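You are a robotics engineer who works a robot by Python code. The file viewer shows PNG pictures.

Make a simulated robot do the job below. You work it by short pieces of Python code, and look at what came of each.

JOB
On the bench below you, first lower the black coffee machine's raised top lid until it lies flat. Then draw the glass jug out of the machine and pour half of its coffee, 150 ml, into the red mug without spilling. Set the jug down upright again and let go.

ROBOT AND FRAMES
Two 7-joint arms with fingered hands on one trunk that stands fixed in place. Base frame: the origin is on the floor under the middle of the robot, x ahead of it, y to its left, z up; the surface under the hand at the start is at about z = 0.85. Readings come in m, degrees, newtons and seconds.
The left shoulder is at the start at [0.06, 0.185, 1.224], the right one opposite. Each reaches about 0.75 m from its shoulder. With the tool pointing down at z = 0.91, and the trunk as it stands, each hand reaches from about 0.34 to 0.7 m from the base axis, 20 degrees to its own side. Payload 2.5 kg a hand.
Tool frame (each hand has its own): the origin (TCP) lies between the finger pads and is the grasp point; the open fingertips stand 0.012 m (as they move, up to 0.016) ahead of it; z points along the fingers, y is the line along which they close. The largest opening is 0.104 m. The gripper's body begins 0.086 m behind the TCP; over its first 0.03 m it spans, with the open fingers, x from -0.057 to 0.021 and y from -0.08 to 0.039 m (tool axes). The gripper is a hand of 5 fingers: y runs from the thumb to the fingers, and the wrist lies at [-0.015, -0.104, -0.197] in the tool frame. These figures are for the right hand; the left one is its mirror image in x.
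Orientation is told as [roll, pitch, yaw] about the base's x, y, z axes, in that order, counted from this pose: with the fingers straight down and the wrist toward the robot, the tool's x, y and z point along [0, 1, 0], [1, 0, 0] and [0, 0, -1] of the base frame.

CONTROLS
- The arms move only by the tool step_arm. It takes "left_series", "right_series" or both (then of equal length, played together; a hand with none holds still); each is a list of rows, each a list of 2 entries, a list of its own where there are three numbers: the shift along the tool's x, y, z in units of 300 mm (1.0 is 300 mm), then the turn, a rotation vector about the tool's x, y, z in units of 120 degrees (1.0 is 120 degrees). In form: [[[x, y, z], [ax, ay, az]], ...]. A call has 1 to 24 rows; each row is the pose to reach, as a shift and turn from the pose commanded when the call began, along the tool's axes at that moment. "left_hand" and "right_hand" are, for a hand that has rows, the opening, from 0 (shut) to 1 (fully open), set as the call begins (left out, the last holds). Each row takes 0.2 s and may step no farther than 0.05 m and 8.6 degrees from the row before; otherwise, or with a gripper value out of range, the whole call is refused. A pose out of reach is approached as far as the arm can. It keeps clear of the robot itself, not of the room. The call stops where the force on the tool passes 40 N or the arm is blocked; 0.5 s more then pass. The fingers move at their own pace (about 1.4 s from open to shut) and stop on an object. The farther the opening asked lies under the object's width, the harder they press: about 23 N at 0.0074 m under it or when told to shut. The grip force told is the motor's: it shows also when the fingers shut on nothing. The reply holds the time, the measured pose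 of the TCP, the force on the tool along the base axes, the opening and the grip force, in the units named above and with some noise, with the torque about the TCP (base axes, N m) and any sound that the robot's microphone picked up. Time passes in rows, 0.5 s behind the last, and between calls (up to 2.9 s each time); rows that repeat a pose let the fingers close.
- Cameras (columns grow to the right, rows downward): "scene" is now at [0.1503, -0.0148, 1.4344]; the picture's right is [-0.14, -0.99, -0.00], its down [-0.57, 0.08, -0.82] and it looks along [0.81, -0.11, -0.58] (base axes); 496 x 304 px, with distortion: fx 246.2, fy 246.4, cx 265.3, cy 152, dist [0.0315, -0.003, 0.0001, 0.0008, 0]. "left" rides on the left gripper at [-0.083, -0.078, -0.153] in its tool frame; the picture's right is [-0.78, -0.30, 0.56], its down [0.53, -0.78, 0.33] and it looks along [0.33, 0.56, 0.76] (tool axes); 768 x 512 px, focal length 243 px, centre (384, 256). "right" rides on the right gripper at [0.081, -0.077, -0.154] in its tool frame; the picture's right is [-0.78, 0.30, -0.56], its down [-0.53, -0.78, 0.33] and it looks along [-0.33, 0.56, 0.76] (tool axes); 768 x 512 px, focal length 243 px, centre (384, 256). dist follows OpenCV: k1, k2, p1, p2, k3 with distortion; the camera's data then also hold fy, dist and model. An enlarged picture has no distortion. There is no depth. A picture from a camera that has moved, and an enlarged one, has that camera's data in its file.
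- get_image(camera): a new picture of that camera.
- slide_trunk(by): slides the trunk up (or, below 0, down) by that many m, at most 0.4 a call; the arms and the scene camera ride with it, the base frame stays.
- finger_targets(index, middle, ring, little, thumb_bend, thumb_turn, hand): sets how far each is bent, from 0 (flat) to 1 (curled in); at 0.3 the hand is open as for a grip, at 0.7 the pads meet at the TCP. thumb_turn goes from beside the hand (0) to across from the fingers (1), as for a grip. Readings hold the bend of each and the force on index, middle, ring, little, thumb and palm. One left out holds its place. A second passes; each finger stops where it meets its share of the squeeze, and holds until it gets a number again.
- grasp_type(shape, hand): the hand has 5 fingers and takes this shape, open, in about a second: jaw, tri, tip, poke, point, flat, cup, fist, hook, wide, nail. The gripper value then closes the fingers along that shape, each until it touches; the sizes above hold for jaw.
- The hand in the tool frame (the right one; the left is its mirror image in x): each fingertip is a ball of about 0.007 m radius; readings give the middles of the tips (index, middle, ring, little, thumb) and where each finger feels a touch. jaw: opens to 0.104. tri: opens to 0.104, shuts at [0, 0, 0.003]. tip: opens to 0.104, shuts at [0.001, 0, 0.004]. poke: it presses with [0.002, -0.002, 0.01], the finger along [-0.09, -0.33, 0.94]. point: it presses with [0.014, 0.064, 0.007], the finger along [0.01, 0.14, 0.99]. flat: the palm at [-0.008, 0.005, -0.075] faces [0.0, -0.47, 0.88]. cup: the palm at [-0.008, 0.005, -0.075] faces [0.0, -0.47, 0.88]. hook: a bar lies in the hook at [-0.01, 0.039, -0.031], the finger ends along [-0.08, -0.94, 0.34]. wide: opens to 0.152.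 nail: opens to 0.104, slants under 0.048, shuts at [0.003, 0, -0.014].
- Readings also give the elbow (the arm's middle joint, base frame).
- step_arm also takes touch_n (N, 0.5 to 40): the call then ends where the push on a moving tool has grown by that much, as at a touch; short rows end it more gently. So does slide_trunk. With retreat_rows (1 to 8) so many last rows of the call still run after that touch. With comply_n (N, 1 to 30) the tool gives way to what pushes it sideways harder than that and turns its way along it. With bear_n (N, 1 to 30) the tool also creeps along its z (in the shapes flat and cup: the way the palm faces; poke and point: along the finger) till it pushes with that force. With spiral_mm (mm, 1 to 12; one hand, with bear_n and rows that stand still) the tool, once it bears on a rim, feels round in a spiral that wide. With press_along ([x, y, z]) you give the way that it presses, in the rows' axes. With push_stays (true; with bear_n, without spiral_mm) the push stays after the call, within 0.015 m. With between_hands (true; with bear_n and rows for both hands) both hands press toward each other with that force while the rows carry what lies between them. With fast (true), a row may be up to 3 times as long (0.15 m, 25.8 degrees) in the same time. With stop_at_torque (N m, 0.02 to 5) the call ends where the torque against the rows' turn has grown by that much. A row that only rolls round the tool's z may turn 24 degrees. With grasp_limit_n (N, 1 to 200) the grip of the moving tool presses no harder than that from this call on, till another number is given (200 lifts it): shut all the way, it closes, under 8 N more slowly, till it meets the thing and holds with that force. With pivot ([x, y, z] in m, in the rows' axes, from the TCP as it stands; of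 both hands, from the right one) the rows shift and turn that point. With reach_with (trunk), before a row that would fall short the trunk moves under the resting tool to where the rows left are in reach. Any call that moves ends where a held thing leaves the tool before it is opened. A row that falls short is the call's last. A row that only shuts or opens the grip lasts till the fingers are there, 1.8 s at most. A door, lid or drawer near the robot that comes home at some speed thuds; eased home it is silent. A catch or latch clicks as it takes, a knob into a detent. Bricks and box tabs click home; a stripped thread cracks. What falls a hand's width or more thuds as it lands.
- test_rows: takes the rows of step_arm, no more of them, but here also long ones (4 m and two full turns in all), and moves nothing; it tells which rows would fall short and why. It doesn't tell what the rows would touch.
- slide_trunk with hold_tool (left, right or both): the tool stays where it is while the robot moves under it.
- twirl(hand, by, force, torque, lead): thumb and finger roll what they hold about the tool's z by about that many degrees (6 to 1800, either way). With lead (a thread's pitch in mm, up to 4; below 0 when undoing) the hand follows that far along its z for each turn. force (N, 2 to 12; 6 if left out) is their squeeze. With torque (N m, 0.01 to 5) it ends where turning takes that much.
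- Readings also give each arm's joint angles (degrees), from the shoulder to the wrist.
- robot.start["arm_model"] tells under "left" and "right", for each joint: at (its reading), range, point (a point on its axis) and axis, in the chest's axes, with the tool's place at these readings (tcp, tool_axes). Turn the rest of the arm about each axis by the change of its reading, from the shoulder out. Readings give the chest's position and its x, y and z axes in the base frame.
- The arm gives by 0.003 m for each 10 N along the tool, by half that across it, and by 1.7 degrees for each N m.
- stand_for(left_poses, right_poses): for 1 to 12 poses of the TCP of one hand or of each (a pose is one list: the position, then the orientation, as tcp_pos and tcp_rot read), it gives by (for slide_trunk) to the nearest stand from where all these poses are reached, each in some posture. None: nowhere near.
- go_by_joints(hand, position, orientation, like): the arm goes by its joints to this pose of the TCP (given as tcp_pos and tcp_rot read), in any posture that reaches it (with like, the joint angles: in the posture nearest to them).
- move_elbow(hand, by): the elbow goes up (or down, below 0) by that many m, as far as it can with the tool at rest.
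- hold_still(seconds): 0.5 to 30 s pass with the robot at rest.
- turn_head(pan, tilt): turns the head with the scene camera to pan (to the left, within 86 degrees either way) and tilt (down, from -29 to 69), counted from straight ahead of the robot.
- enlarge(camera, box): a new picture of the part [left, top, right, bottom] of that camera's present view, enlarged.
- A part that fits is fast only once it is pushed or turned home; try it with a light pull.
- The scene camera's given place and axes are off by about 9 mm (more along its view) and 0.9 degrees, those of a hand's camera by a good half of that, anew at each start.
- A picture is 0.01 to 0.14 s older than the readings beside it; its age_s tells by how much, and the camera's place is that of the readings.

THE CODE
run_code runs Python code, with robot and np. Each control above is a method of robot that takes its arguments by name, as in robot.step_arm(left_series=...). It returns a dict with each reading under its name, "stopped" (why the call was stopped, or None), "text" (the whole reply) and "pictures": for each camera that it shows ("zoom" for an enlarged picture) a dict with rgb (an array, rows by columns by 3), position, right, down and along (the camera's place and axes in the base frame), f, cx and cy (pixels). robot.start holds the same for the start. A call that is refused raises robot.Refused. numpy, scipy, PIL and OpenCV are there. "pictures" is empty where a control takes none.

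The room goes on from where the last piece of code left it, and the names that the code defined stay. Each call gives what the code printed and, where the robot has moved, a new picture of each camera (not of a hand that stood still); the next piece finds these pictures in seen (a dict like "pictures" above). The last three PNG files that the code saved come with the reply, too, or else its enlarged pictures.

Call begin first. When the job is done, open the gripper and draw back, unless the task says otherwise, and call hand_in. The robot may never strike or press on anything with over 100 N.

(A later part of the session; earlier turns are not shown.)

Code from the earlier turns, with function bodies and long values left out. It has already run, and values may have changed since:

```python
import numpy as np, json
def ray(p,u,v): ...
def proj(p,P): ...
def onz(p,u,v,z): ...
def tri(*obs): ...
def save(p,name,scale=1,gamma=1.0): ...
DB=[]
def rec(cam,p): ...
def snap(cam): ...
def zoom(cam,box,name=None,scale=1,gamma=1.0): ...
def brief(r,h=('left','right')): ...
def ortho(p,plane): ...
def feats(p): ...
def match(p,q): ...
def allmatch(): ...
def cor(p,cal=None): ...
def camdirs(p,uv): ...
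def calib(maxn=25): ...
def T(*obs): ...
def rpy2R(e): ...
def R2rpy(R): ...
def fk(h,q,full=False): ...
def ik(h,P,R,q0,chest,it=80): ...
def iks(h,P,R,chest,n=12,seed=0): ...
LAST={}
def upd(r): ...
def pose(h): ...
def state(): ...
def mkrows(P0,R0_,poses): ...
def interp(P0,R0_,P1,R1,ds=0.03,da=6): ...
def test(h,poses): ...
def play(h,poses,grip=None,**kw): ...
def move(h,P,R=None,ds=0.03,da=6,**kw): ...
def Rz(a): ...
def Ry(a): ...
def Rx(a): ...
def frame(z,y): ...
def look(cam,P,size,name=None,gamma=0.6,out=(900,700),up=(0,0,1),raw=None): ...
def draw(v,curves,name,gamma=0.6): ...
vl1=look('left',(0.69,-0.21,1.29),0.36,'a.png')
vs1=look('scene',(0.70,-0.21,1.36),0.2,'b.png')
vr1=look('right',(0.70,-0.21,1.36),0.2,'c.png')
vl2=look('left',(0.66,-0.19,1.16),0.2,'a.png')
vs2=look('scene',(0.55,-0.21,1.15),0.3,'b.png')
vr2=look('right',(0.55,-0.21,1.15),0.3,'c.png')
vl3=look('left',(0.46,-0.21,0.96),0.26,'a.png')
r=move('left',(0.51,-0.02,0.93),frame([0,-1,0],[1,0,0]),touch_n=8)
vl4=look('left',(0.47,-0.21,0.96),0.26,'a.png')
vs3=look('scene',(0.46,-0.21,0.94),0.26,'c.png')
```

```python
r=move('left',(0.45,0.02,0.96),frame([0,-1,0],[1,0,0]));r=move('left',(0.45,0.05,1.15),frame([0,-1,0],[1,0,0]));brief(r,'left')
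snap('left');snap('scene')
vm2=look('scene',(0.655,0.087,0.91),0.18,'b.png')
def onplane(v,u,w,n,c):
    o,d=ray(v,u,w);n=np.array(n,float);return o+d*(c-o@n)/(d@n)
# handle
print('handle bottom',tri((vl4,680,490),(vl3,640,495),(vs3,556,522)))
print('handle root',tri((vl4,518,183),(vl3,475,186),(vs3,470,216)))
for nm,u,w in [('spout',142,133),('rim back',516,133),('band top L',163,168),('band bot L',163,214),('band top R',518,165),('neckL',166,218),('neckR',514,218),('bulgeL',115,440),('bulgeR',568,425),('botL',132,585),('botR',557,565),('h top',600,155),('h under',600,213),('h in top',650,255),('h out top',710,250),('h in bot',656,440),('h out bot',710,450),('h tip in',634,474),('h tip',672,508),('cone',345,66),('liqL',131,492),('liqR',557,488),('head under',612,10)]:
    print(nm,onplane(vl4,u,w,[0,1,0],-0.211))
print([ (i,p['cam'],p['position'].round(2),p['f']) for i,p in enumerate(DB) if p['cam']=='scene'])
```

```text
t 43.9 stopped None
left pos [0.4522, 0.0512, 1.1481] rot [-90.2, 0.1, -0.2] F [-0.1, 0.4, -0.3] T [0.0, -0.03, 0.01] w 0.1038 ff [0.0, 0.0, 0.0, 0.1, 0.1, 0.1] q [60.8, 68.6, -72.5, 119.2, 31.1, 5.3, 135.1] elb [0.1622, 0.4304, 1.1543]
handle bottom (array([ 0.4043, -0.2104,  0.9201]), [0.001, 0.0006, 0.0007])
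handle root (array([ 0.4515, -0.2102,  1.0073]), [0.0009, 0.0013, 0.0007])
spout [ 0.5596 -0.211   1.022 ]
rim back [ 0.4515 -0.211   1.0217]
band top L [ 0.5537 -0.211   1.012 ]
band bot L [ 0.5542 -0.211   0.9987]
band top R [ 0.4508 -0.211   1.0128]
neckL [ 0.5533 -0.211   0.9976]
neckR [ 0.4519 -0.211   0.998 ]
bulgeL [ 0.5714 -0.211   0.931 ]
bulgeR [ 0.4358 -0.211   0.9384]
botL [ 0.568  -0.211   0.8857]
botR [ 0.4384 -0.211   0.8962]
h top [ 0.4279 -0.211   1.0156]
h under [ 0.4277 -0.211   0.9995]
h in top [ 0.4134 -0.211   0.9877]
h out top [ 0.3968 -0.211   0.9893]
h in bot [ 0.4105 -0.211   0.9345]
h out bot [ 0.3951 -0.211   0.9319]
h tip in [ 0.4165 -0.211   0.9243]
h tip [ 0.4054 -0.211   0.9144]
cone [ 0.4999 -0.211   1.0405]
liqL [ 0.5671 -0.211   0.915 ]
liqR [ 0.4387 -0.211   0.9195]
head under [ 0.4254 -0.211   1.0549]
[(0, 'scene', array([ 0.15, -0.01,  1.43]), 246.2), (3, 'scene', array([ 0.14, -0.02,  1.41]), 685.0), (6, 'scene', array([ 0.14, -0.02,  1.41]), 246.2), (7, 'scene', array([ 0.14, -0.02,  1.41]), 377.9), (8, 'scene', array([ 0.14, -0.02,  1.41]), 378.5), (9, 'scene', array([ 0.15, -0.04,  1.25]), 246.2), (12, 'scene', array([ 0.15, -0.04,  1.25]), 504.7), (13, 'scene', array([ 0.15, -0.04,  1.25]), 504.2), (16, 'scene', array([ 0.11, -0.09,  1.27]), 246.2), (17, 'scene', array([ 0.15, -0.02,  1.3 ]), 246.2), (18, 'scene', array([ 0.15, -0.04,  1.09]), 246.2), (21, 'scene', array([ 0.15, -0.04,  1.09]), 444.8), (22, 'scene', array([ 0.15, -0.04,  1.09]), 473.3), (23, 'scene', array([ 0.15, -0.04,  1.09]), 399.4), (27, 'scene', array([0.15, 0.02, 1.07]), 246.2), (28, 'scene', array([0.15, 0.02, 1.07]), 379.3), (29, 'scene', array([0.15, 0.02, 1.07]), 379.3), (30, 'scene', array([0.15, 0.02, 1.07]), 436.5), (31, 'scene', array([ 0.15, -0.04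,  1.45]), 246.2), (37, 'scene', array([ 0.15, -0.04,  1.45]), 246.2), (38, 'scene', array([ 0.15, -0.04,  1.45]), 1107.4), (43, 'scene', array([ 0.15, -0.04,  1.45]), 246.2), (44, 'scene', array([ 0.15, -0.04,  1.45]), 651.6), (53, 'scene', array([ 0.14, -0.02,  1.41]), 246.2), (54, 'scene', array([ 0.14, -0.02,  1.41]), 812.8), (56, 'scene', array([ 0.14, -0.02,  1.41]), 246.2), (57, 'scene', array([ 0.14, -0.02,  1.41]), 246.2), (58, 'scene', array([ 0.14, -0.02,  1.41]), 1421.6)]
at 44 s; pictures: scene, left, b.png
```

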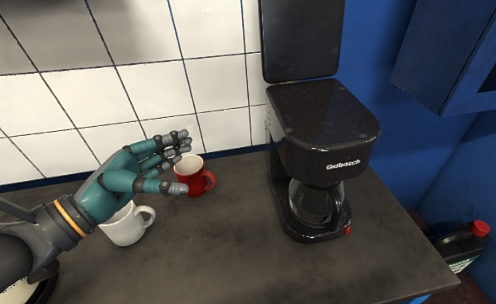

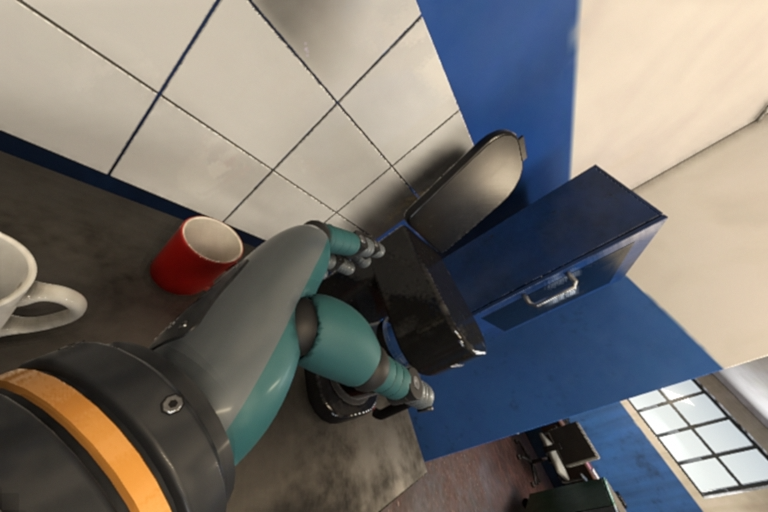

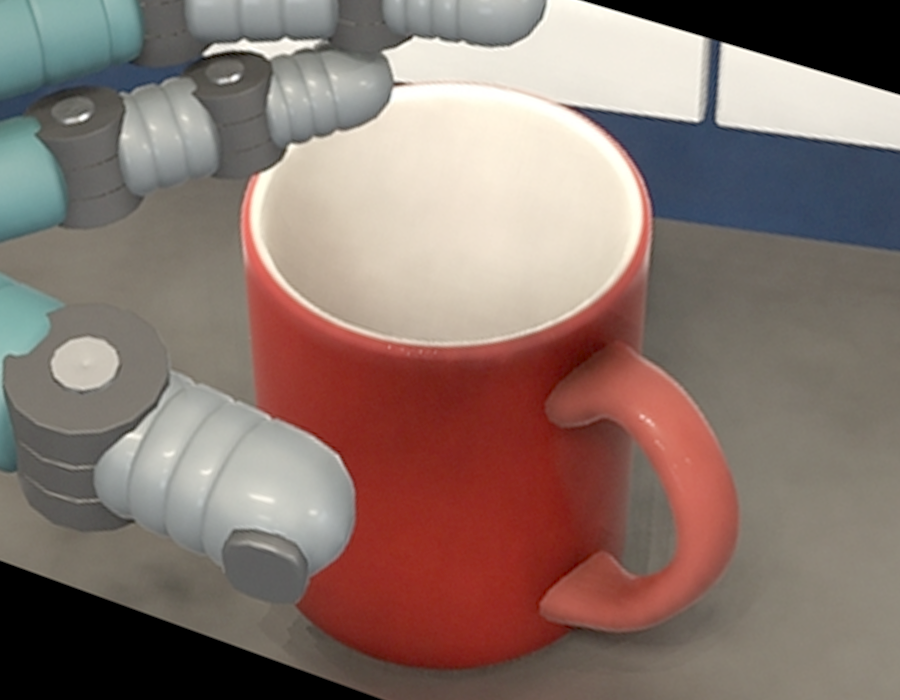

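```python
r=upd(robot.slide_trunk(by=0.085));brief(r);chest=np.array(r['chest position']);print(chest,r['trunk travel left (down, up)'])
HG=np.array([0.658,-0.205,1.146])
def lidpt(th,r,n):
    t=np.radians(th);u=np.array([-np.cos(t),0,np.sin(t)]);nn=np.array([np.sin(t),0,np.cos(t)])
    return HG+r*u+n*nn
print(lidpt(100.5,0.25,0.005),lidpt(0,0.25,0.005))
for th,pit in [(100.5,-35),(80,-35),(55,-40),(30,-60),(0,-80)]:
    P=lidpt(th,0.245,0.007);R=rpy2R([0,pit,0]);print(th,P)
    for q,m,pts in iks('right',P,R,chest,8): print('  ',q.round(0),round(m),pts[3],pts[5])
print(test('right',[(np.array([0.55,-0.205,1.46]),rpy2R([0,-40,0])),(np.array([0.69,-0.205,1.43]),rpy2R([0,-40,0])),(lidpt(100.5,0.245,0.007),rpy2R([0,-35,0]))]))
```

```text
t 45.5 stopped None
left pos [0.4509, 0.0508, 1.2334] rot [-90.2, 0.0, -0.2] F [-0.2, -0.3, -0.7] T [-0.03, -0.01, 0.02] w 0.1038 ff [0.1, 0.1, 0.1, 0.1, 0.1, 0.1] q [60.0, 68.5, -71.3, 119.4, 27.1, 4.9, 139.0] elb [0.162, 0.4315, 1.2343]
right pos [0.2926, -0.2478, 1.546] rot [0.1, 0.2, -0.1] F [0.7, -0.3, 0.5] T [-0.01, -0.02, 0.0] w 0.1038 ff [0.0, 0.0, 0.0, 0.0, 0.0, 0.0] q [1.1, 146.4, 54.3, 58.7, 127.5, -111.7, 18.3] elb [0.0678, -0.3215, 1.5252]
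[0.0028 0.0014 1.2884] [-0.844, 0.006]
[ 0.7085 -0.205   1.3909] [ 0.408 -0.205  1.151]
100.5 [ 0.7095 -0.205   1.3856]
   [114.  28. -90.  49.  68. -46.  30.] 47 [ 0.2865 -0.2928  1.3884] [ 0.5108 -0.22    1.4873]
   [ 115.   28.  -94.   49. -109.   44. -149.] 23 [ 0.284  -0.2925  1.394 ] [ 0.5108 -0.2199  1.4873]
   [105. -18.  70.  49. -47. -56. -34.] 5 [ 0.3112 -0.1159  1.3659] [ 0.5108 -0.22    1.4873]
80 [ 0.6223 -0.205   1.3885]
   [ 117.   46.  -87.   84. -121.   59. -134.] 38 [ 0.2408 -0.3617  1.3812] [ 0.4236 -0.2199  1.4902]
   [ -36.  141.   49.   84. -104.   38. -122.] 6 [ 0.1991 -0.3387  1.4607] [ 0.4236 -0.2199  1.4902]
   [ 85. -18.  32.  84. -23. -86. -28.] 5 [ 0.3205 -0.1075  1.2849] [ 0.4236 -0.22    1.4902]
   [-34. 143.  46.  84.  77. -36.  59.] 4 [ 0.1963 -0.3348  1.4663] [ 0.4237 -0.22    1.4902]
   [ 152.   31. -147.   84.   84.  -28.   61.] 0 [ 0.1853 -0.3128  1.4902] [ 0.4236 -0.22    1.4903]
55 [ 0.5232 -0.205   1.3507]
   [-25. 122.  47. 120.  50. -51.  80.] 24 [ 0.1379 -0.403   1.425 ] [ 0.3164 -0.22    1.4348]
   [ 100.   63.  -67.  120. -134.   72. -122.] 24 [ 0.1951 -0.4148  1.3218] [ 0.3164 -0.2199  1.4347]
   [ -20.  125.   41.  120. -130.   48.  -97.] 22 [ 0.1311 -0.3962  1.4388] [ 0.3164 -0.2199  1.4347]
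   [  61.    9.    3.  120.   10. -105.    2.] 10 [ 0.3043 -0.2245  1.1792] [ 0.3164 -0.22    1.4347]
30 [ 0.4493 -0.205   1.2746]
0 [ 0.413 -0.205  1.153]
   [-28.  -3.  11. 132. -33.  16.  39.] 12 [-0.0471 -0.1737  1.0404] [ 0.2006 -0.22    1.0844]
   [-30.  16.   2. 132.  44.  18. -32.] 12 [-0.0505 -0.2577  1.0536] [ 0.2006 -0.22    1.0844]
   [ 13.  70. -66. 132.  94.  79. -61.] 12 [ 0.0928 -0.4296  1.1836] [ 0.2006 -0.2199  1.0844]
right hand would fall short: row 2, 3 (row 2: joint 2 at its end (1 is at the shoulder); short by 0.005 m and 0.0 degrees; another posture of the arm reaches the last pose; with reach_with the robot looks for a place from which the rows are in reach)
right fingertips at the last pose, as now bent (base frame): [[0.756, -0.198, 1.418], [0.758, -0.215, 1.418], [0.756, -0.232, 1.421], [0.743, -0.247, 1.435], [0.66, -0.204, 1.351]]
at 46 s; pictures: scene, right, left
```

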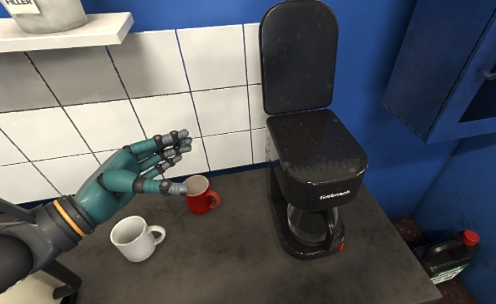

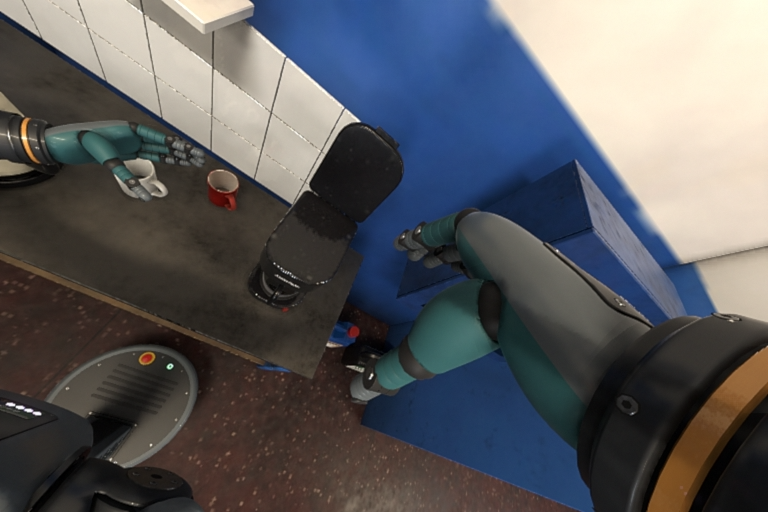

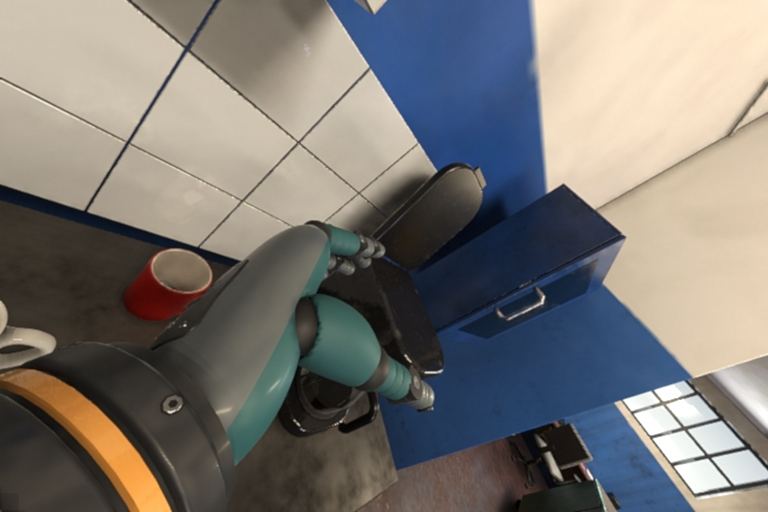

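```python
P=np.array([0.5,-0.22,1.52]);R=rpy2R([0,-50,0])
q,e,m,pts=ik('right',P,R,[114,28,-90,49,68,-46,30],chest);print(q,e,m,pts[3])
r=upd(robot.go_by_joints(hand='right',position=list(P),orientation=[0,-50,0],like=list(map(float,q))));brief(r,'right')
def grip(h,g,n=3,**kw):
    return upd(robot.step_arm(**{h+'_series':[[[0,0,0],[0,0,0]]]*n,h+'_hand':g},**kw))
for g in (0.6,0.4,0.3,0.2,0.1):
    r=grip('right',g);print(g,r['right_grip_width'],r['right_bend'],r['right_fingertips'])
r=grip('right',0.35)
def pit(th): return float(np.interp(th,[0,15,30,55,80,100.5],[-92,-95,-90,-72,-50,-35]))
path=[(np.array([0.68,-0.205,1.43]),rpy2R([0,-40,0]))]+[(lidpt(th,0.245,0.007),rpy2R([0,pit(th),0])) for th in np.linspace(100.5,0,20)]
print(test('right',path))
```

```text
[121.9431  55.5203 -64.3973 102.6855  56.7268 -75.5346  44.5979] 3.166481610923796e-16 39.465432145651974 [ 0.1979 -0.3945  1.3853]
t 48.8 stopped None
right pos [0.5003, -0.2199, 1.5189] rot [0.1, -50.0, -0.3] F [-0.7, 0.6, -0.5] T [0.02, -0.01, 0.01] w 0.1036 ff [0.1, 0.1, 0.0, 0.0, 0.1, 0.0] q [8.1, 145.7, 20.9, 103.4, 83.3, -27.2, 67.4] elb [0.0498, -0.3324, 1.5152]
0.6 0.0634 [0.46, 0.46, 0.46, 0.45, 0.46, 0.99] [[0.0052, 0.0386, 0.0036], [-0.0108, 0.0387, 0.004], [-0.0267, 0.0389, -0.0001], [-0.0435, 0.0423, -0.0122], [0.0006, -0.0392, 0.0021]]
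0.4 0.0408 [0.54, 0.54, 0.54, 0.54, 0.55, 1.0] [[0.0066, 0.0268, 0.0042], [-0.0116, 0.0279, 0.0031], [-0.0267, 0.0292, 0.0009], [-0.0434, 0.0314, -0.0118], [-0.0005, -0.0268, 0.0036]]
0.3 0.0293 [0.58, 0.57, 0.58, 0.57, 0.59, 1.0] [[0.0063, 0.0217, 0.0045], [-0.011, 0.0236, 0.0044], [-0.0273, 0.0233, 0.0], [-0.0434, 0.0263, -0.0122], [0.0002, -0.0237, 0.0031]]
0.2 0.0206 [0.62, 0.62, 0.62, 0.62, 0.63, 1.0] [[0.0059, 0.0175, 0.0041], [-0.011, 0.0182, 0.0043], [-0.0271, 0.0181, -0.0006], [-0.0426, 0.0198, -0.012], [0.0003, -0.0184, 0.0035]]
0.1 0.009 [0.65, 0.66, 0.66, 0.66, 0.67, 1.0] [[0.0063, 0.0119, 0.0041], [-0.0115, 0.0132, 0.0043], [-0.0266, 0.0126, 0.0001], [-0.0436, 0.0153, -0.0121], [-0.001, -0.0133, 0.0032]]
right hand would fall short: row 2, 17, 18, 19, 20, 21 (row 2: joint 2 at its end (1 is at the shoulder); short by 0.041 m and 4.0 degrees; another posture of the arm reaches the last pose; with reach_with the robot looks for a place from which the rows are in reach)
right fingertips at the last pose, as now bent (base frame): [[0.416, -0.2, 1.179], [0.416, -0.217, 1.179], [0.412, -0.233, 1.18], [0.4, -0.249, 1.182], [0.416, -0.206, 1.128]]
at 57 s; pictures: scene, right
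```

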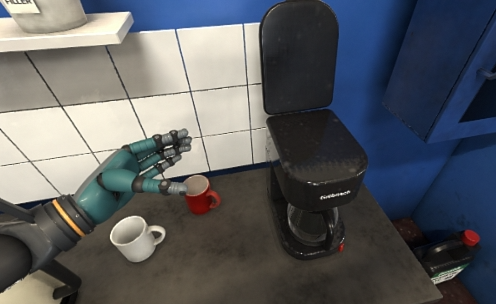

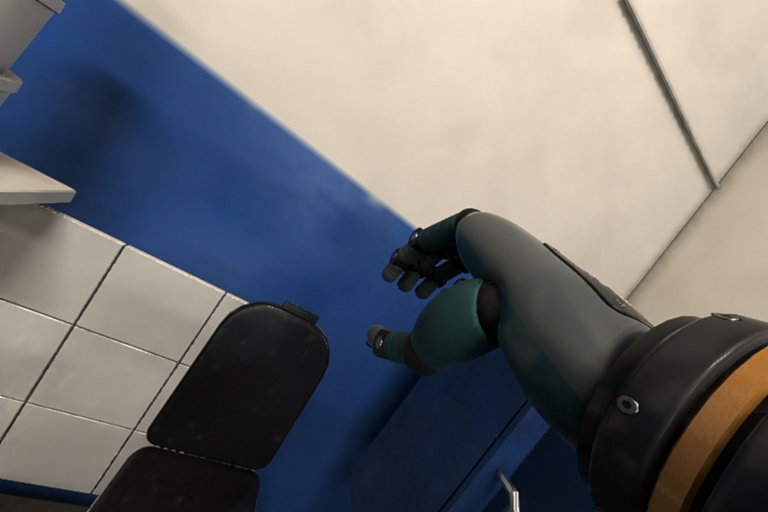

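```python
r=upd(robot.move_elbow(hand='right',by=-0.2));brief(r,'right')
print(test('right',path))
```

```text
t 60.0 stopped None
right pos [0.4992, -0.2194, 1.5208] rot [0.1, -50.0, -0.3] F [0.6, -0.2, -0.5] T [0.01, 0.0, -0.01] w 0.0332 ff [0.0, 0.1, 0.0, 0.0, 0.0, 0.0] q [-65.4, 127.6, 127.0, 103.4, 52.9, -81.5, 41.8] elb [0.2178, -0.3903, 1.3755]
right hand would fall short: row 2, 17, 18, 19, 20, 21 (row 2: joint 2 at its end (1 is at the shoulder); short by 0.041 m and 4.0 degrees; another posture of the arm reaches the last pose; with reach_with the robot looks for a place from which the rows are in reach)
right fingertips at the last pose, as now bent (base frame): [[0.417, -0.2, 1.177], [0.417, -0.217, 1.177], [0.413, -0.233, 1.178], [0.401, -0.249, 1.18], [0.418, -0.206, 1.126]]
at 60 s; pictures: scene
```

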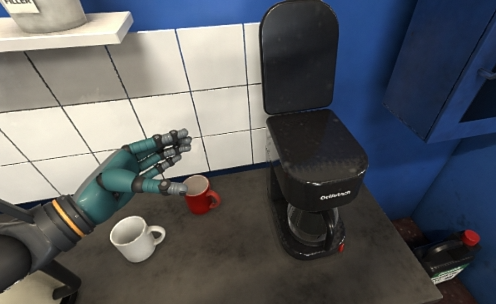

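```python
P=np.array([0.47,-0.42,1.40]);R=rpy2R([0,-70,0])
r=move('right',P,R);brief(r,'right')
for q,m,pts in iks('right',P,R,chest,10): print('  ',q.round(0),round(m),pts[3],pts[5])
```

```text
t 62.6 stopped None
right pos [0.4716, -0.4191, 1.3985] rot [0.6, -70.1, -0.5] F [0.4, 0.0, 0.0] T [-0.02, -0.02, 0.0] w 0.0334 ff [0.0, 0.0, 0.0, 0.1, 0.0, 0.0] q [-44.5, 73.8, 73.0, 113.6, 53.2, -14.8, 33.1] elb [0.025, -0.4511, 1.2422]
   [ 16.  54.  39. 112.  65. -44.  -3.] 32 [ 0.1165 -0.4091  1.152 ] [ 0.2489 -0.435   1.3693]
   [ 47. 116. -45. 112. 118.  19. -10.] 31 [-0.0068 -0.431   1.3719] [ 0.2489 -0.435   1.3693]
   [ 115.  105.  -92.  112. -139.   10. -131.] 25 [ 0.0148 -0.4483  1.2671] [ 0.2489 -0.4349  1.3693]
   [  52.   23.   47.  112. -130.   81.  152.] 20 [ 0.26   -0.3025  1.1509] [ 0.2489 -0.4349  1.3694]
   [ -36.   73.   66.  112. -121.   17. -155.] 17 [ 0.0314 -0.4461  1.2352] [ 0.2489 -0.4349  1.3694]
   [  13.  139.  -40.  112.  -64.  -48. -164.] 8 [ 0.0299 -0.3679  1.4834] [ 0.2489 -0.4349  1.3694]
   [ 117.   -3.   94.  112.  -11. -108.  -97.] 7 [ 0.3007 -0.1883  1.413 ] [ 0.2489 -0.4349  1.3693]
at 63 s; pictures: scene, right
```

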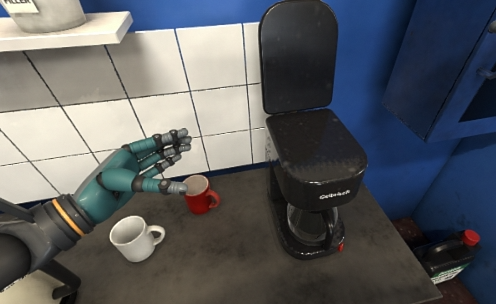

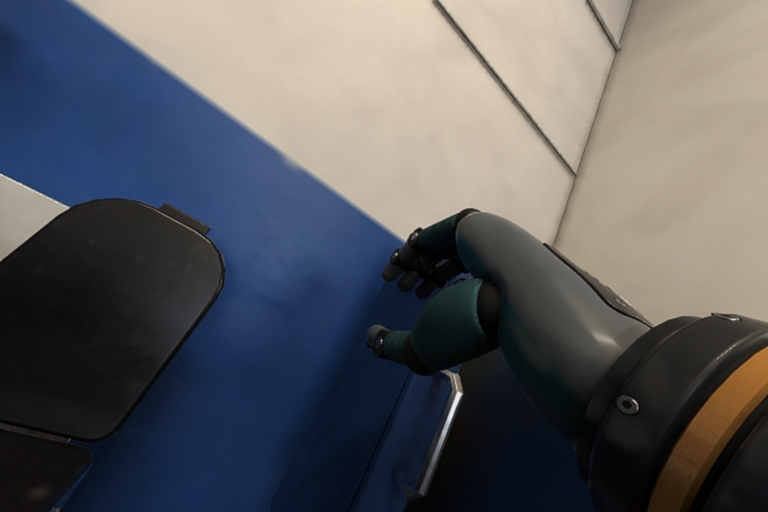

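```python
r=upd(robot.move_elbow(hand='right',by=-0.1));brief(r,'right')
path=[(np.array([0.6,-0.25,1.45]),rpy2R([0,-50,0])),(np.array([0.68,-0.205,1.43]),rpy2R([0,-40,0]))]+[(lidpt(th,0.245,0.007),rpy2R([0,pit(th),0])) for th in np.linspace(100.5,0,20)]
print(test('right',path))
```

```text
t 64.7 stopped None
right pos [0.4721, -0.4187, 1.3985] rot [0.4, -70.1, -0.3] F [-0.2, 0.4, -0.8] T [0.02, -0.02, -0.01] w 0.0334 ff [0.0, 0.0, 0.0, 0.0, 0.0, 0.1] q [17.3, 52.9, 39.6, 113.7, 64.3, -45.2, -2.6] elb [0.122, -0.4087, 1.1464]
every row is in reach
right fingertips at the last pose, as now bent (base frame): [[0.415, -0.202, 1.178], [0.415, -0.219, 1.179], [0.411, -0.235, 1.179], [0.399, -0.251, 1.181], [0.415, -0.208, 1.127]]
at 65 s; pictures: scene
```

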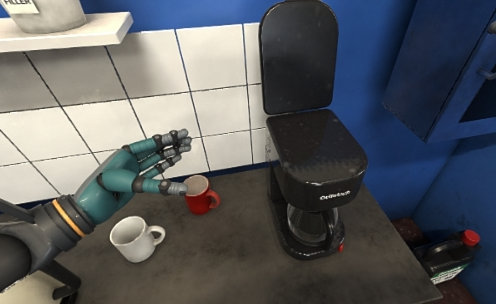

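```python
r=move('right',(0.58,-0.25,1.46),[0,-50,0])
r=move('right',(0.69,-0.205,1.435),[0,-38,0],ds=0.02)
r=move('right',(0.706,-0.205,1.415),[0,-35,0],ds=0.01);brief(r,'right')
upd(robot.turn_head(pan=-18,tilt=18))
r=move('left',(0.58,-0.02,1.2),frame([0,-1,0],[1,0,0]));brief(r,'left')
def tips(h):
    P,R=pose(h);return P+np.array(LAST[h+'_fingertips'])@R.T
print(tips('right'))
v=look('left',(0.705,-0.21,1.39),0.2);draw(v,[[t] for t in tips('right')],'a.png')
v=look('right',(0.705,-0.21,1.39),0.2);draw(v,[[t] for t in tips('right')],'b.png')
```

```text
t 70.7 stopped None
right pos [0.7055, -0.205, 1.4157] rot [0.2, -35.0, -0.2] F [0.0, -0.2, -0.3] T [-0.04, 0.0, 0.0] w 0.0334 ff [0.0, 0.1, 0.0, 0.1, 0.0, 0.0] q [99.2, 17.7, -35.0, 46.6, 32.3, -64.7, 12.2] elb [0.3136, -0.2574, 1.3458]
t 73.7 stopped None
left pos [0.583, -0.0201, 1.2009] rot [-89.8, -0.2, 0.1] F [-0.5, 0.1, 0.3] T [-0.03, -0.02, 0.01] w 0.1038 ff [0.1, 0.1, 0.0, 0.0, 0.0, 0.1] q [73.7, 38.2, -86.1, 81.5, 29.4, 12.2, 137.8] elb [0.2734, 0.3381, 1.2297]
[[ 0.7289 -0.1989  1.4277]
 [ 0.7276 -0.2164  1.4273]
 [ 0.726  -0.2319  1.4308]
 [ 0.7214 -0.2487  1.4415]
 [ 0.6858 -0.2052  1.3981]]
at 74 s; pictures: scene, right, left, a.png, b.png
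```

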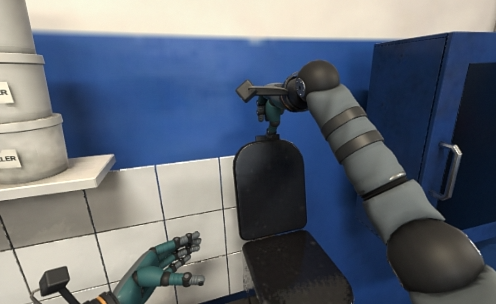

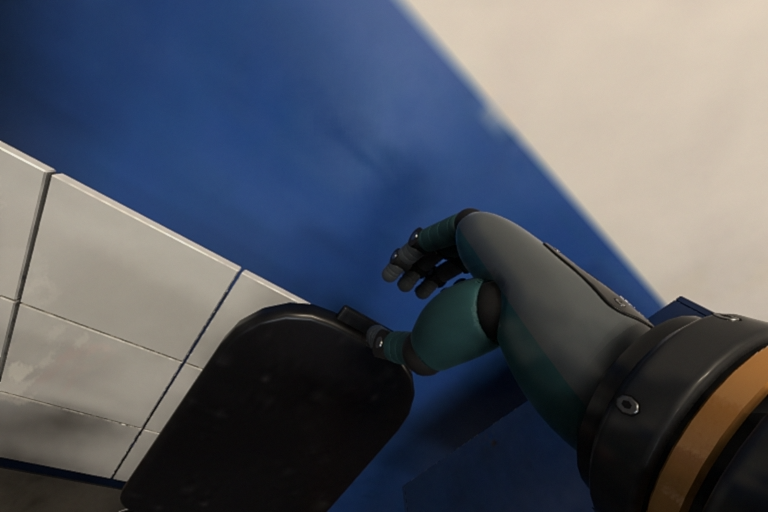

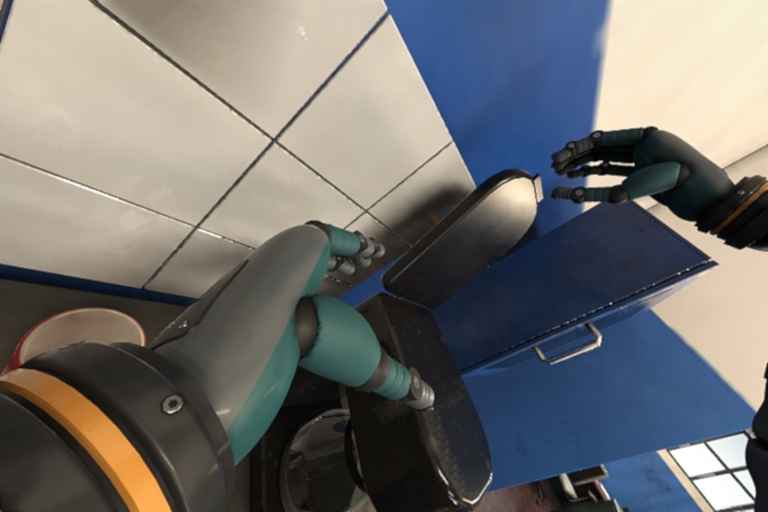

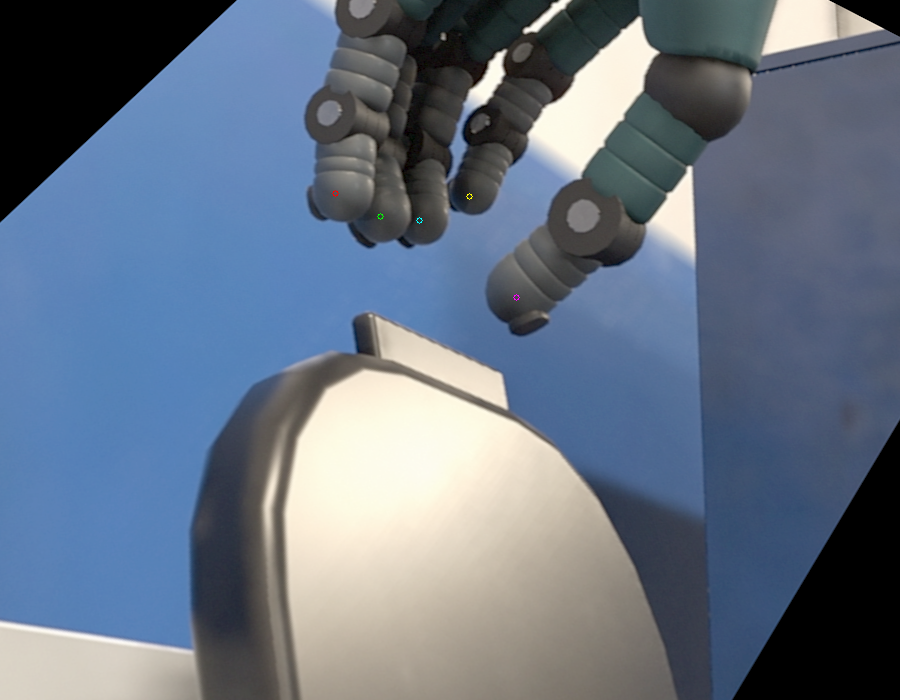

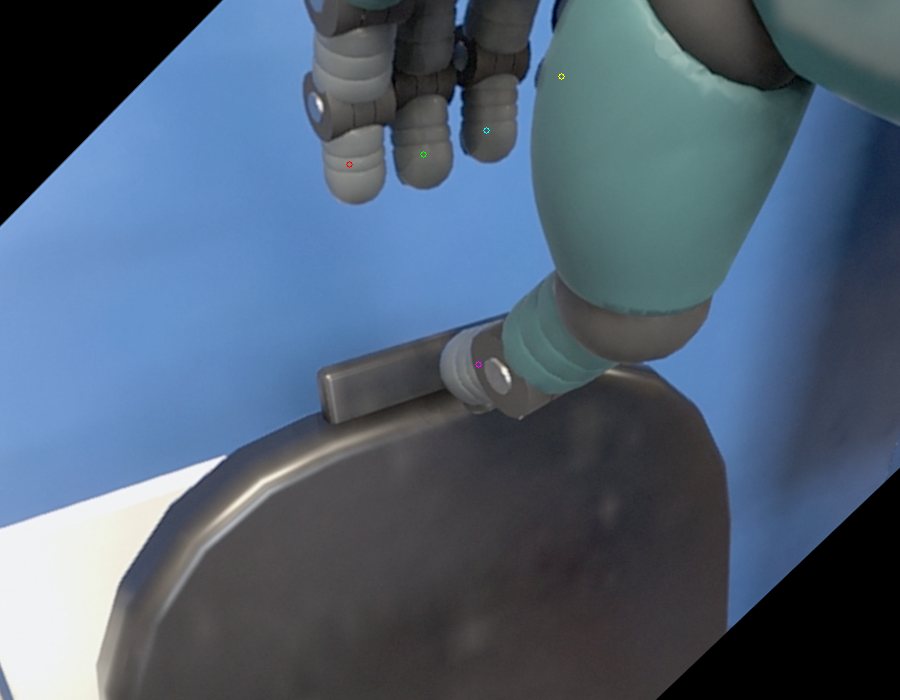

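```python
r=move('right',(0.701,-0.205,1.372),[0,-35,0],ds=0.005,touch_n=3);brief(r,'right')
print(tips('right'))
v=look('left',(0.705,-0.21,1.38),0.2);draw(v,[[t] for t in tips('right')],'a.png')
v=look('right',(0.705,-0.21,1.38),0.16);draw(v,[[t] for t in tips('right')],'b.png')
```

```text
t 76.0 stopped None
right pos [0.7018, -0.2042, 1.372] rot [0.3, -35.1, -0.1] F [0.3, 0.2, 0.8] T [0.02, -0.03, -0.01] w 0.034 ff [1.1, 0.9, 0.0, 0.0, 0.0, 0.0] q [89.2, 22.3, -34.5, 60.7, 30.6, -66.0, 17.4] elb [0.3139, -0.2764, 1.3054]
[[ 0.7253 -0.1974  1.3835]
 [ 0.7253 -0.2153  1.3839]
 [ 0.7227 -0.2305  1.3867]
 [ 0.7181 -0.2474  1.3974]
 [ 0.6826 -0.2039  1.354 ]]
at 76 s; pictures: scene, right, a.png, b.png
```

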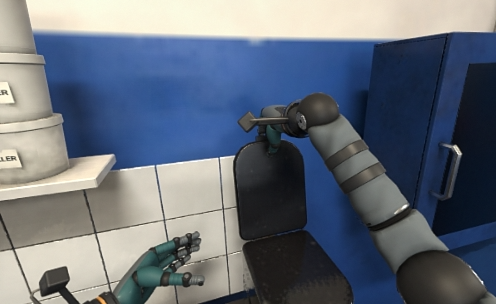

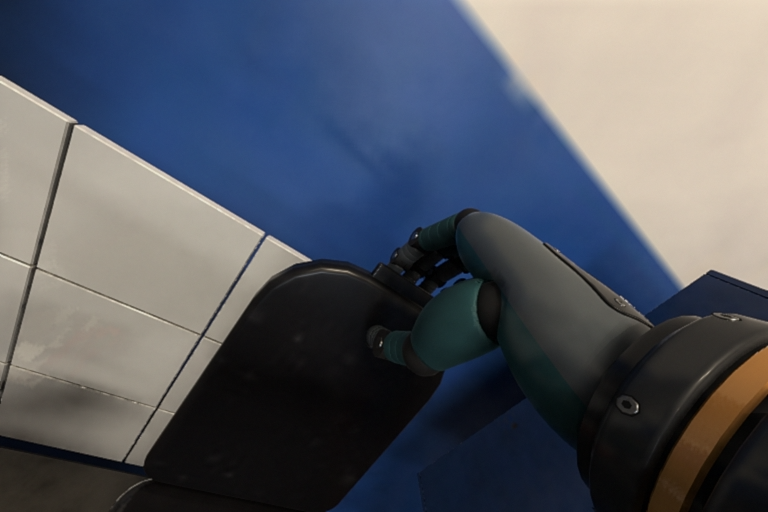

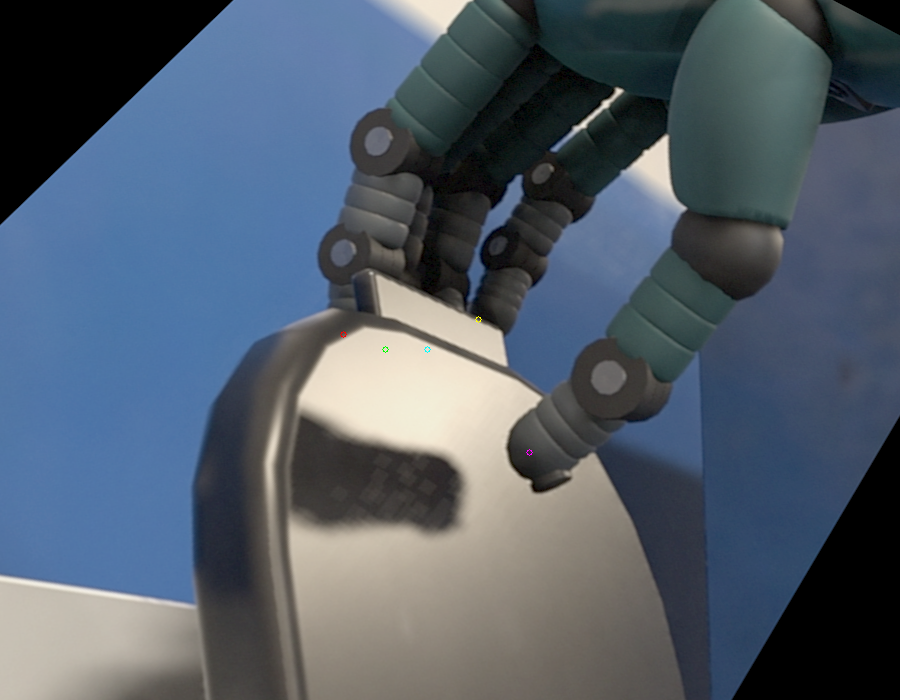

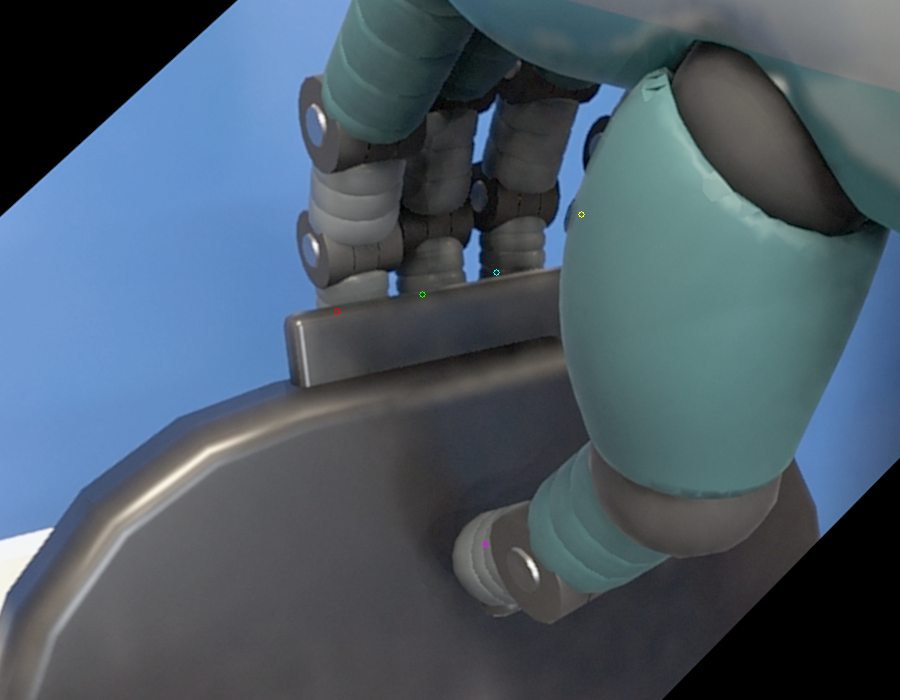

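```python
def lidpose(th,r=0.2462,n=0.022,p=None,tip=(0,0.024,0.004)):
    R=rpy2R([0,pit(th) if p is None else p,0]);return lidpt(th,r,n)-R@np.array(tip),R
print(lidpose(100.5)[0])
r=play('right',[lidpose(th) for th in np.linspace(100.5,82,10)],touch_n=8);brief(r,'right')
if not r['stopped']:
    r=play('right',[lidpose(th) for th in np.linspace(80,64,9)],touch_n=8);brief(r,'right')
v=look('left',lidpt(64,0.22,0),0.25);draw(v,[[t] for t in tips('right')],'a.png')
v=look('right',lidpt(64,0.24,0),0.16);draw(v,[[t] for t in tips('right')],'b.png')
```

```text
[ 0.7025 -0.205   1.3736]
t 80.3 stopped None
right pos [0.6267, -0.2042, 1.3768] rot [-0.2, -48.5, -0.1] F [0.7, -0.5, 0.1] T [0.02, -0.04, 0.03] w 0.0353 ff [0.1, 0.0, 0.0, 0.1, 0.1, 0.1] q [73.1, 35.6, -30.6, 98.6, 23.6, -69.6, 31.9] elb [0.2826, -0.3331, 1.2388]
t 83.7 stopped None
right pos [0.555, -0.2035, 1.357] rot [0.1, -64.0, 0.0] F [0.0, -0.6, 0.3] T [0.0, 0.02, -0.01] w 0.0353 ff [0.0, 0.1, 0.0, 0.0, 0.2, 0.1] q [49.2, 45.2, -22.4, 125.7, 6.8, -61.5, 45.9] elb [0.2188, -0.3713, 1.1735]
at 84 s; pictures: scene, right, a.png, b.png
```

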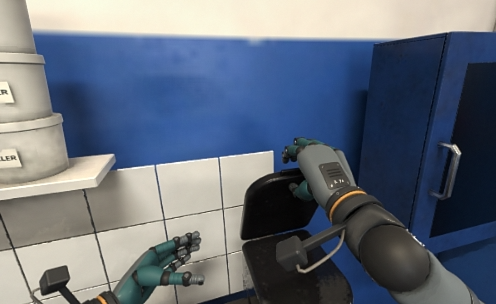

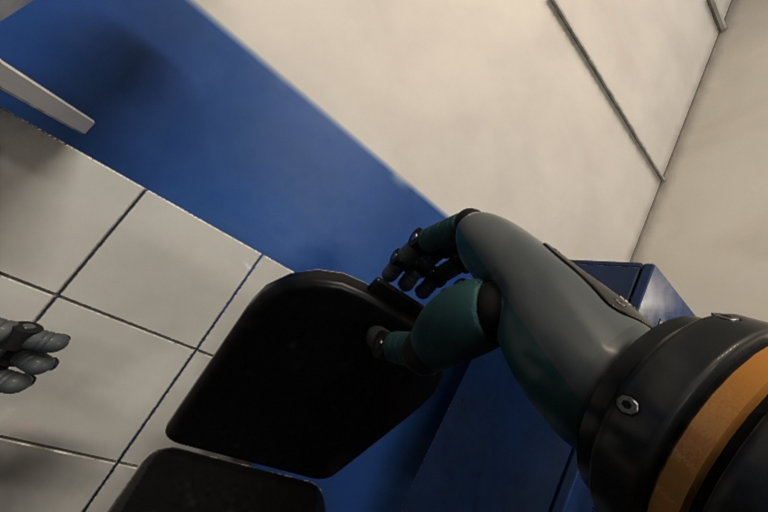

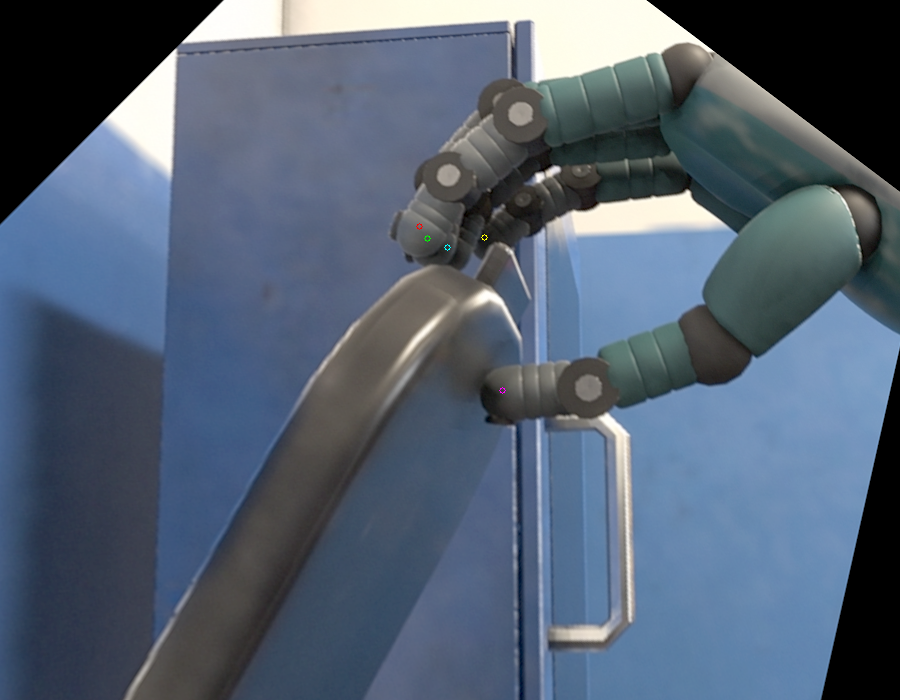

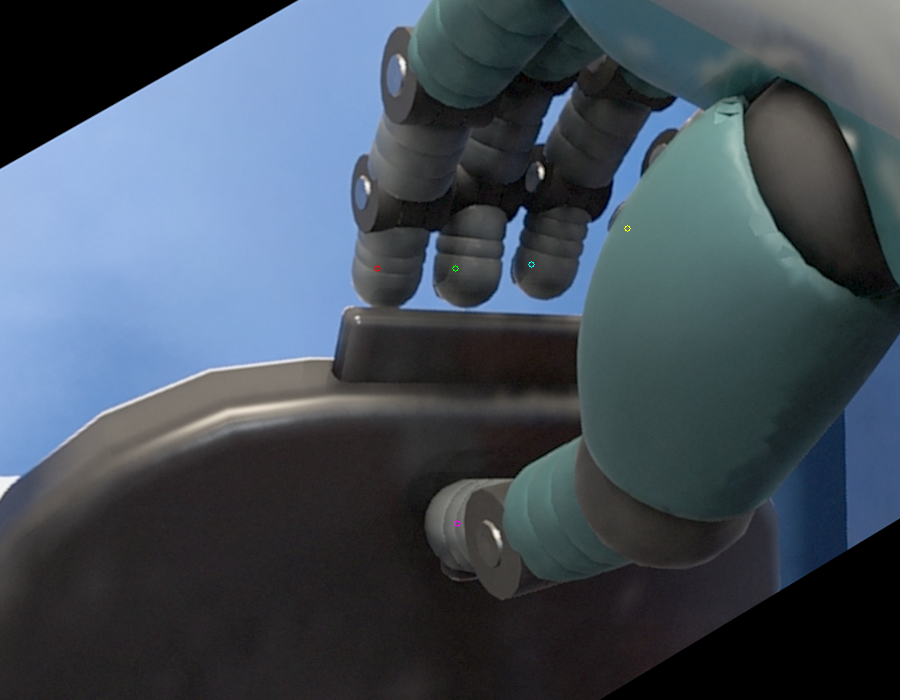

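```python
def polar(P):
    d=np.array(P)-HG;return np.degrees(np.arctan2(d[2],-d[0])),np.hypot(d[0],d[2])
print(polar(tips('right')[4]))
r=move('left',(0.5,-0.0,1.12),frame([0,-1,0],[1,0,0]));brief(r,'left')
th0,r0=polar(tips('right')[4])
def thumbpose(th,r,p): 
    R=rpy2R([0,p,0]);return lidpt(th,r,0)-R@np.array([0,-0.0245,0.003]),R
ths=np.linspace(th0,14,24)[1:]
ps=[thumbpose(th,np.interp(th,[14,30,th0],[0.238,0.225,r0]),np.interp(th,[14,30,th0],[-90,-86,-64])) for th in ths]
print(test('right',ps))
r=play('right',ps,touch_n=8);brief(r,'right')
v=look('left',lidpt(12,0.23,0),0.16);draw(v,[[t] for t in tips('right')],'a.png')
v=look('right',lidpt(14,0.24,0),0.16);draw(v,[[t] for t in tips('right')],'b.png')
print(polar(tips('right')[4]))
```

```text
(np.float64(59.135035508037944), np.float64(0.21659396126919528))
t 84.9 stopped None
left pos [0.4995, 0.002, 1.1194] rot [-89.8, -0.1, 0.2] F [-0.6, 0.2, -0.2] T [0.02, 0.01, 0.0] w 0.1038 ff [0.1, 0.0, 0.1, 0.0, 0.0, 0.0] q [44.8, 47.0, -67.7, 97.5, 24.2, 10.3, 124.1] elb [0.2043, 0.3723, 1.1539]
every row is in reach
right fingertips at the last pose, as now bent (base frame): [[0.427, -0.202, 1.253], [0.427, -0.219, 1.254], [0.423, -0.235, 1.254], [0.411, -0.251, 1.256], [0.426, -0.208, 1.202]]
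t 93.2 stopped None
right pos [0.4222, -0.2072, 1.2282] rot [153.8, -89.9, -153.7] F [-0.1, -0.1, 0.2] T [-0.01, 0.05, 0.07] w 0.0367 ff [0.0, 0.1, 0.0, 0.0, 0.6, 0.0] q [-21.1, 31.6, -4.7, 136.0, -107.5, -30.7, 123.8] elb [-0.0041, -0.3237, 1.0664]
(np.float64(13.80791665237133), np.float64(0.24009907138673742))
at 93 s; pictures: scene, right, left, a.png, b.png
```

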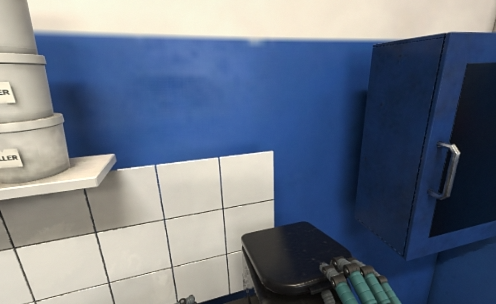

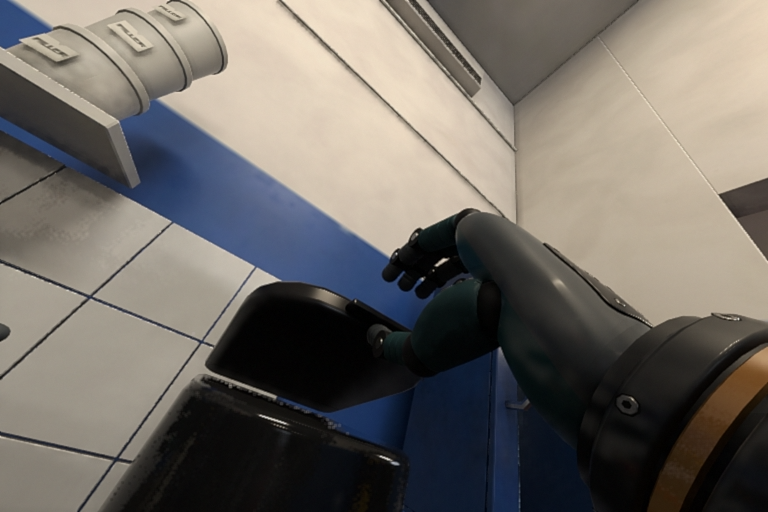

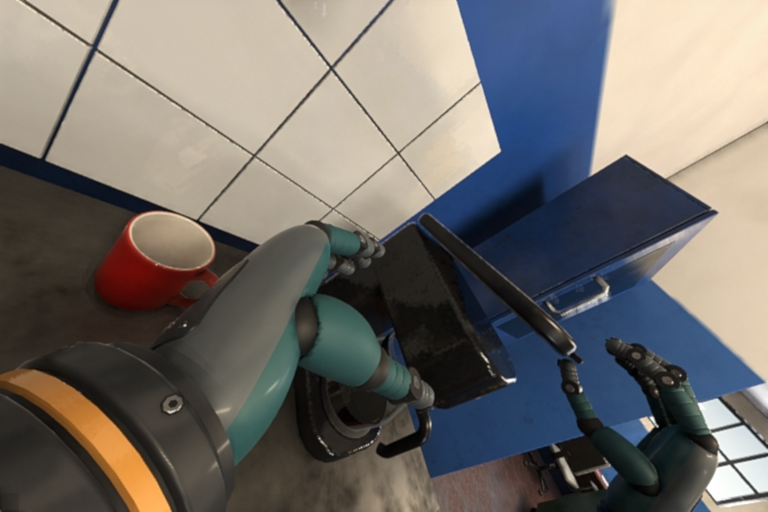

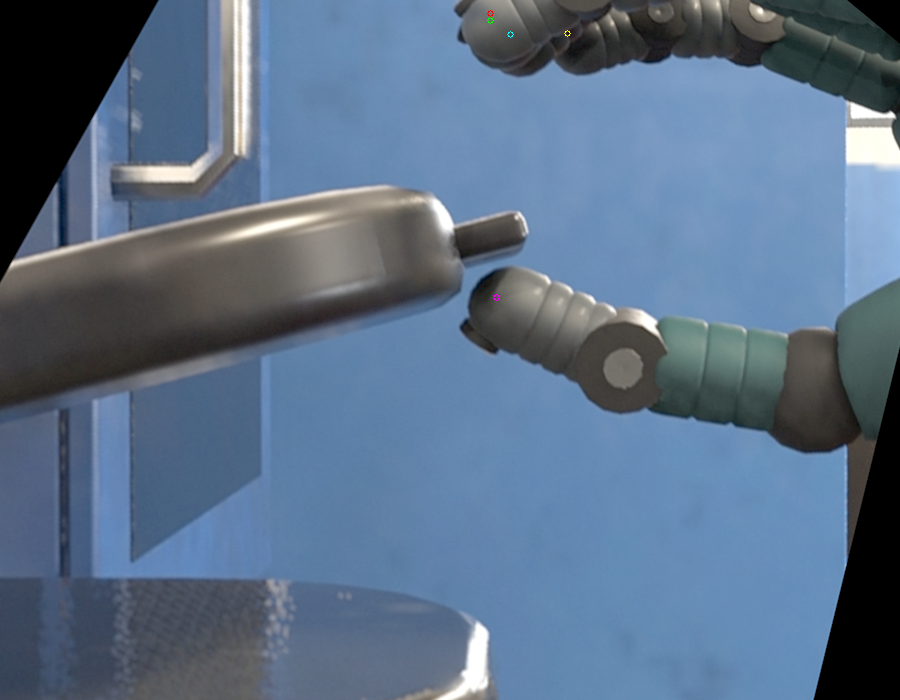

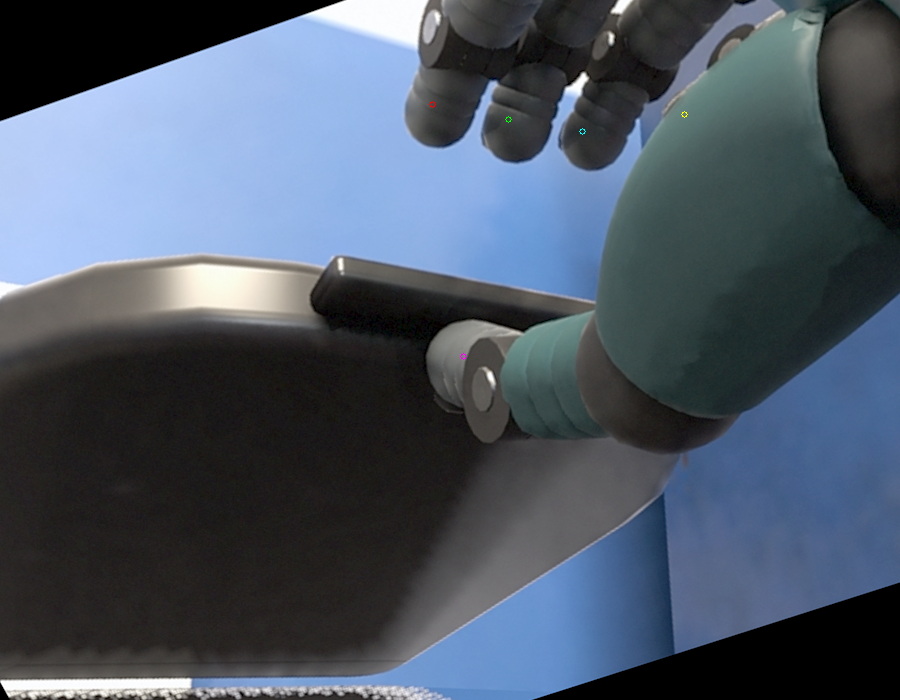

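```python
ths=[12.5,11,9.5,8,6.5,5,4,3.2,2.5,2]
r=play('right',[thumbpose(th,0.2415,-88) for th in ths],touch_n=5);brief(r,'right')
print(polar(tips('right')[4]))
v=look('left',lidpt(2,0.23,0),0.12);draw(v,[[t] for t in tips('right')],'a.png')
```

```text
t 95.8 stopped None
right pos [0.4146, -0.2065, 1.1795] rot [-1.4, -87.9, 1.5] F [-0.9, 0.0, -0.5] T [0.0, -0.02, -0.02] w 0.0372 ff [0.1, 0.0, 0.1, 0.1, 0.6, 0.0] q [-25.0, 35.0, -10.2, 130.2, -116.1, -39.9, 131.6] elb [-0.0148, -0.3395, 1.0773]
(np.float64(1.4481321688980464), np.float64(0.24097952693122943))
at 96 s; pictures: scene, right, a.png
```

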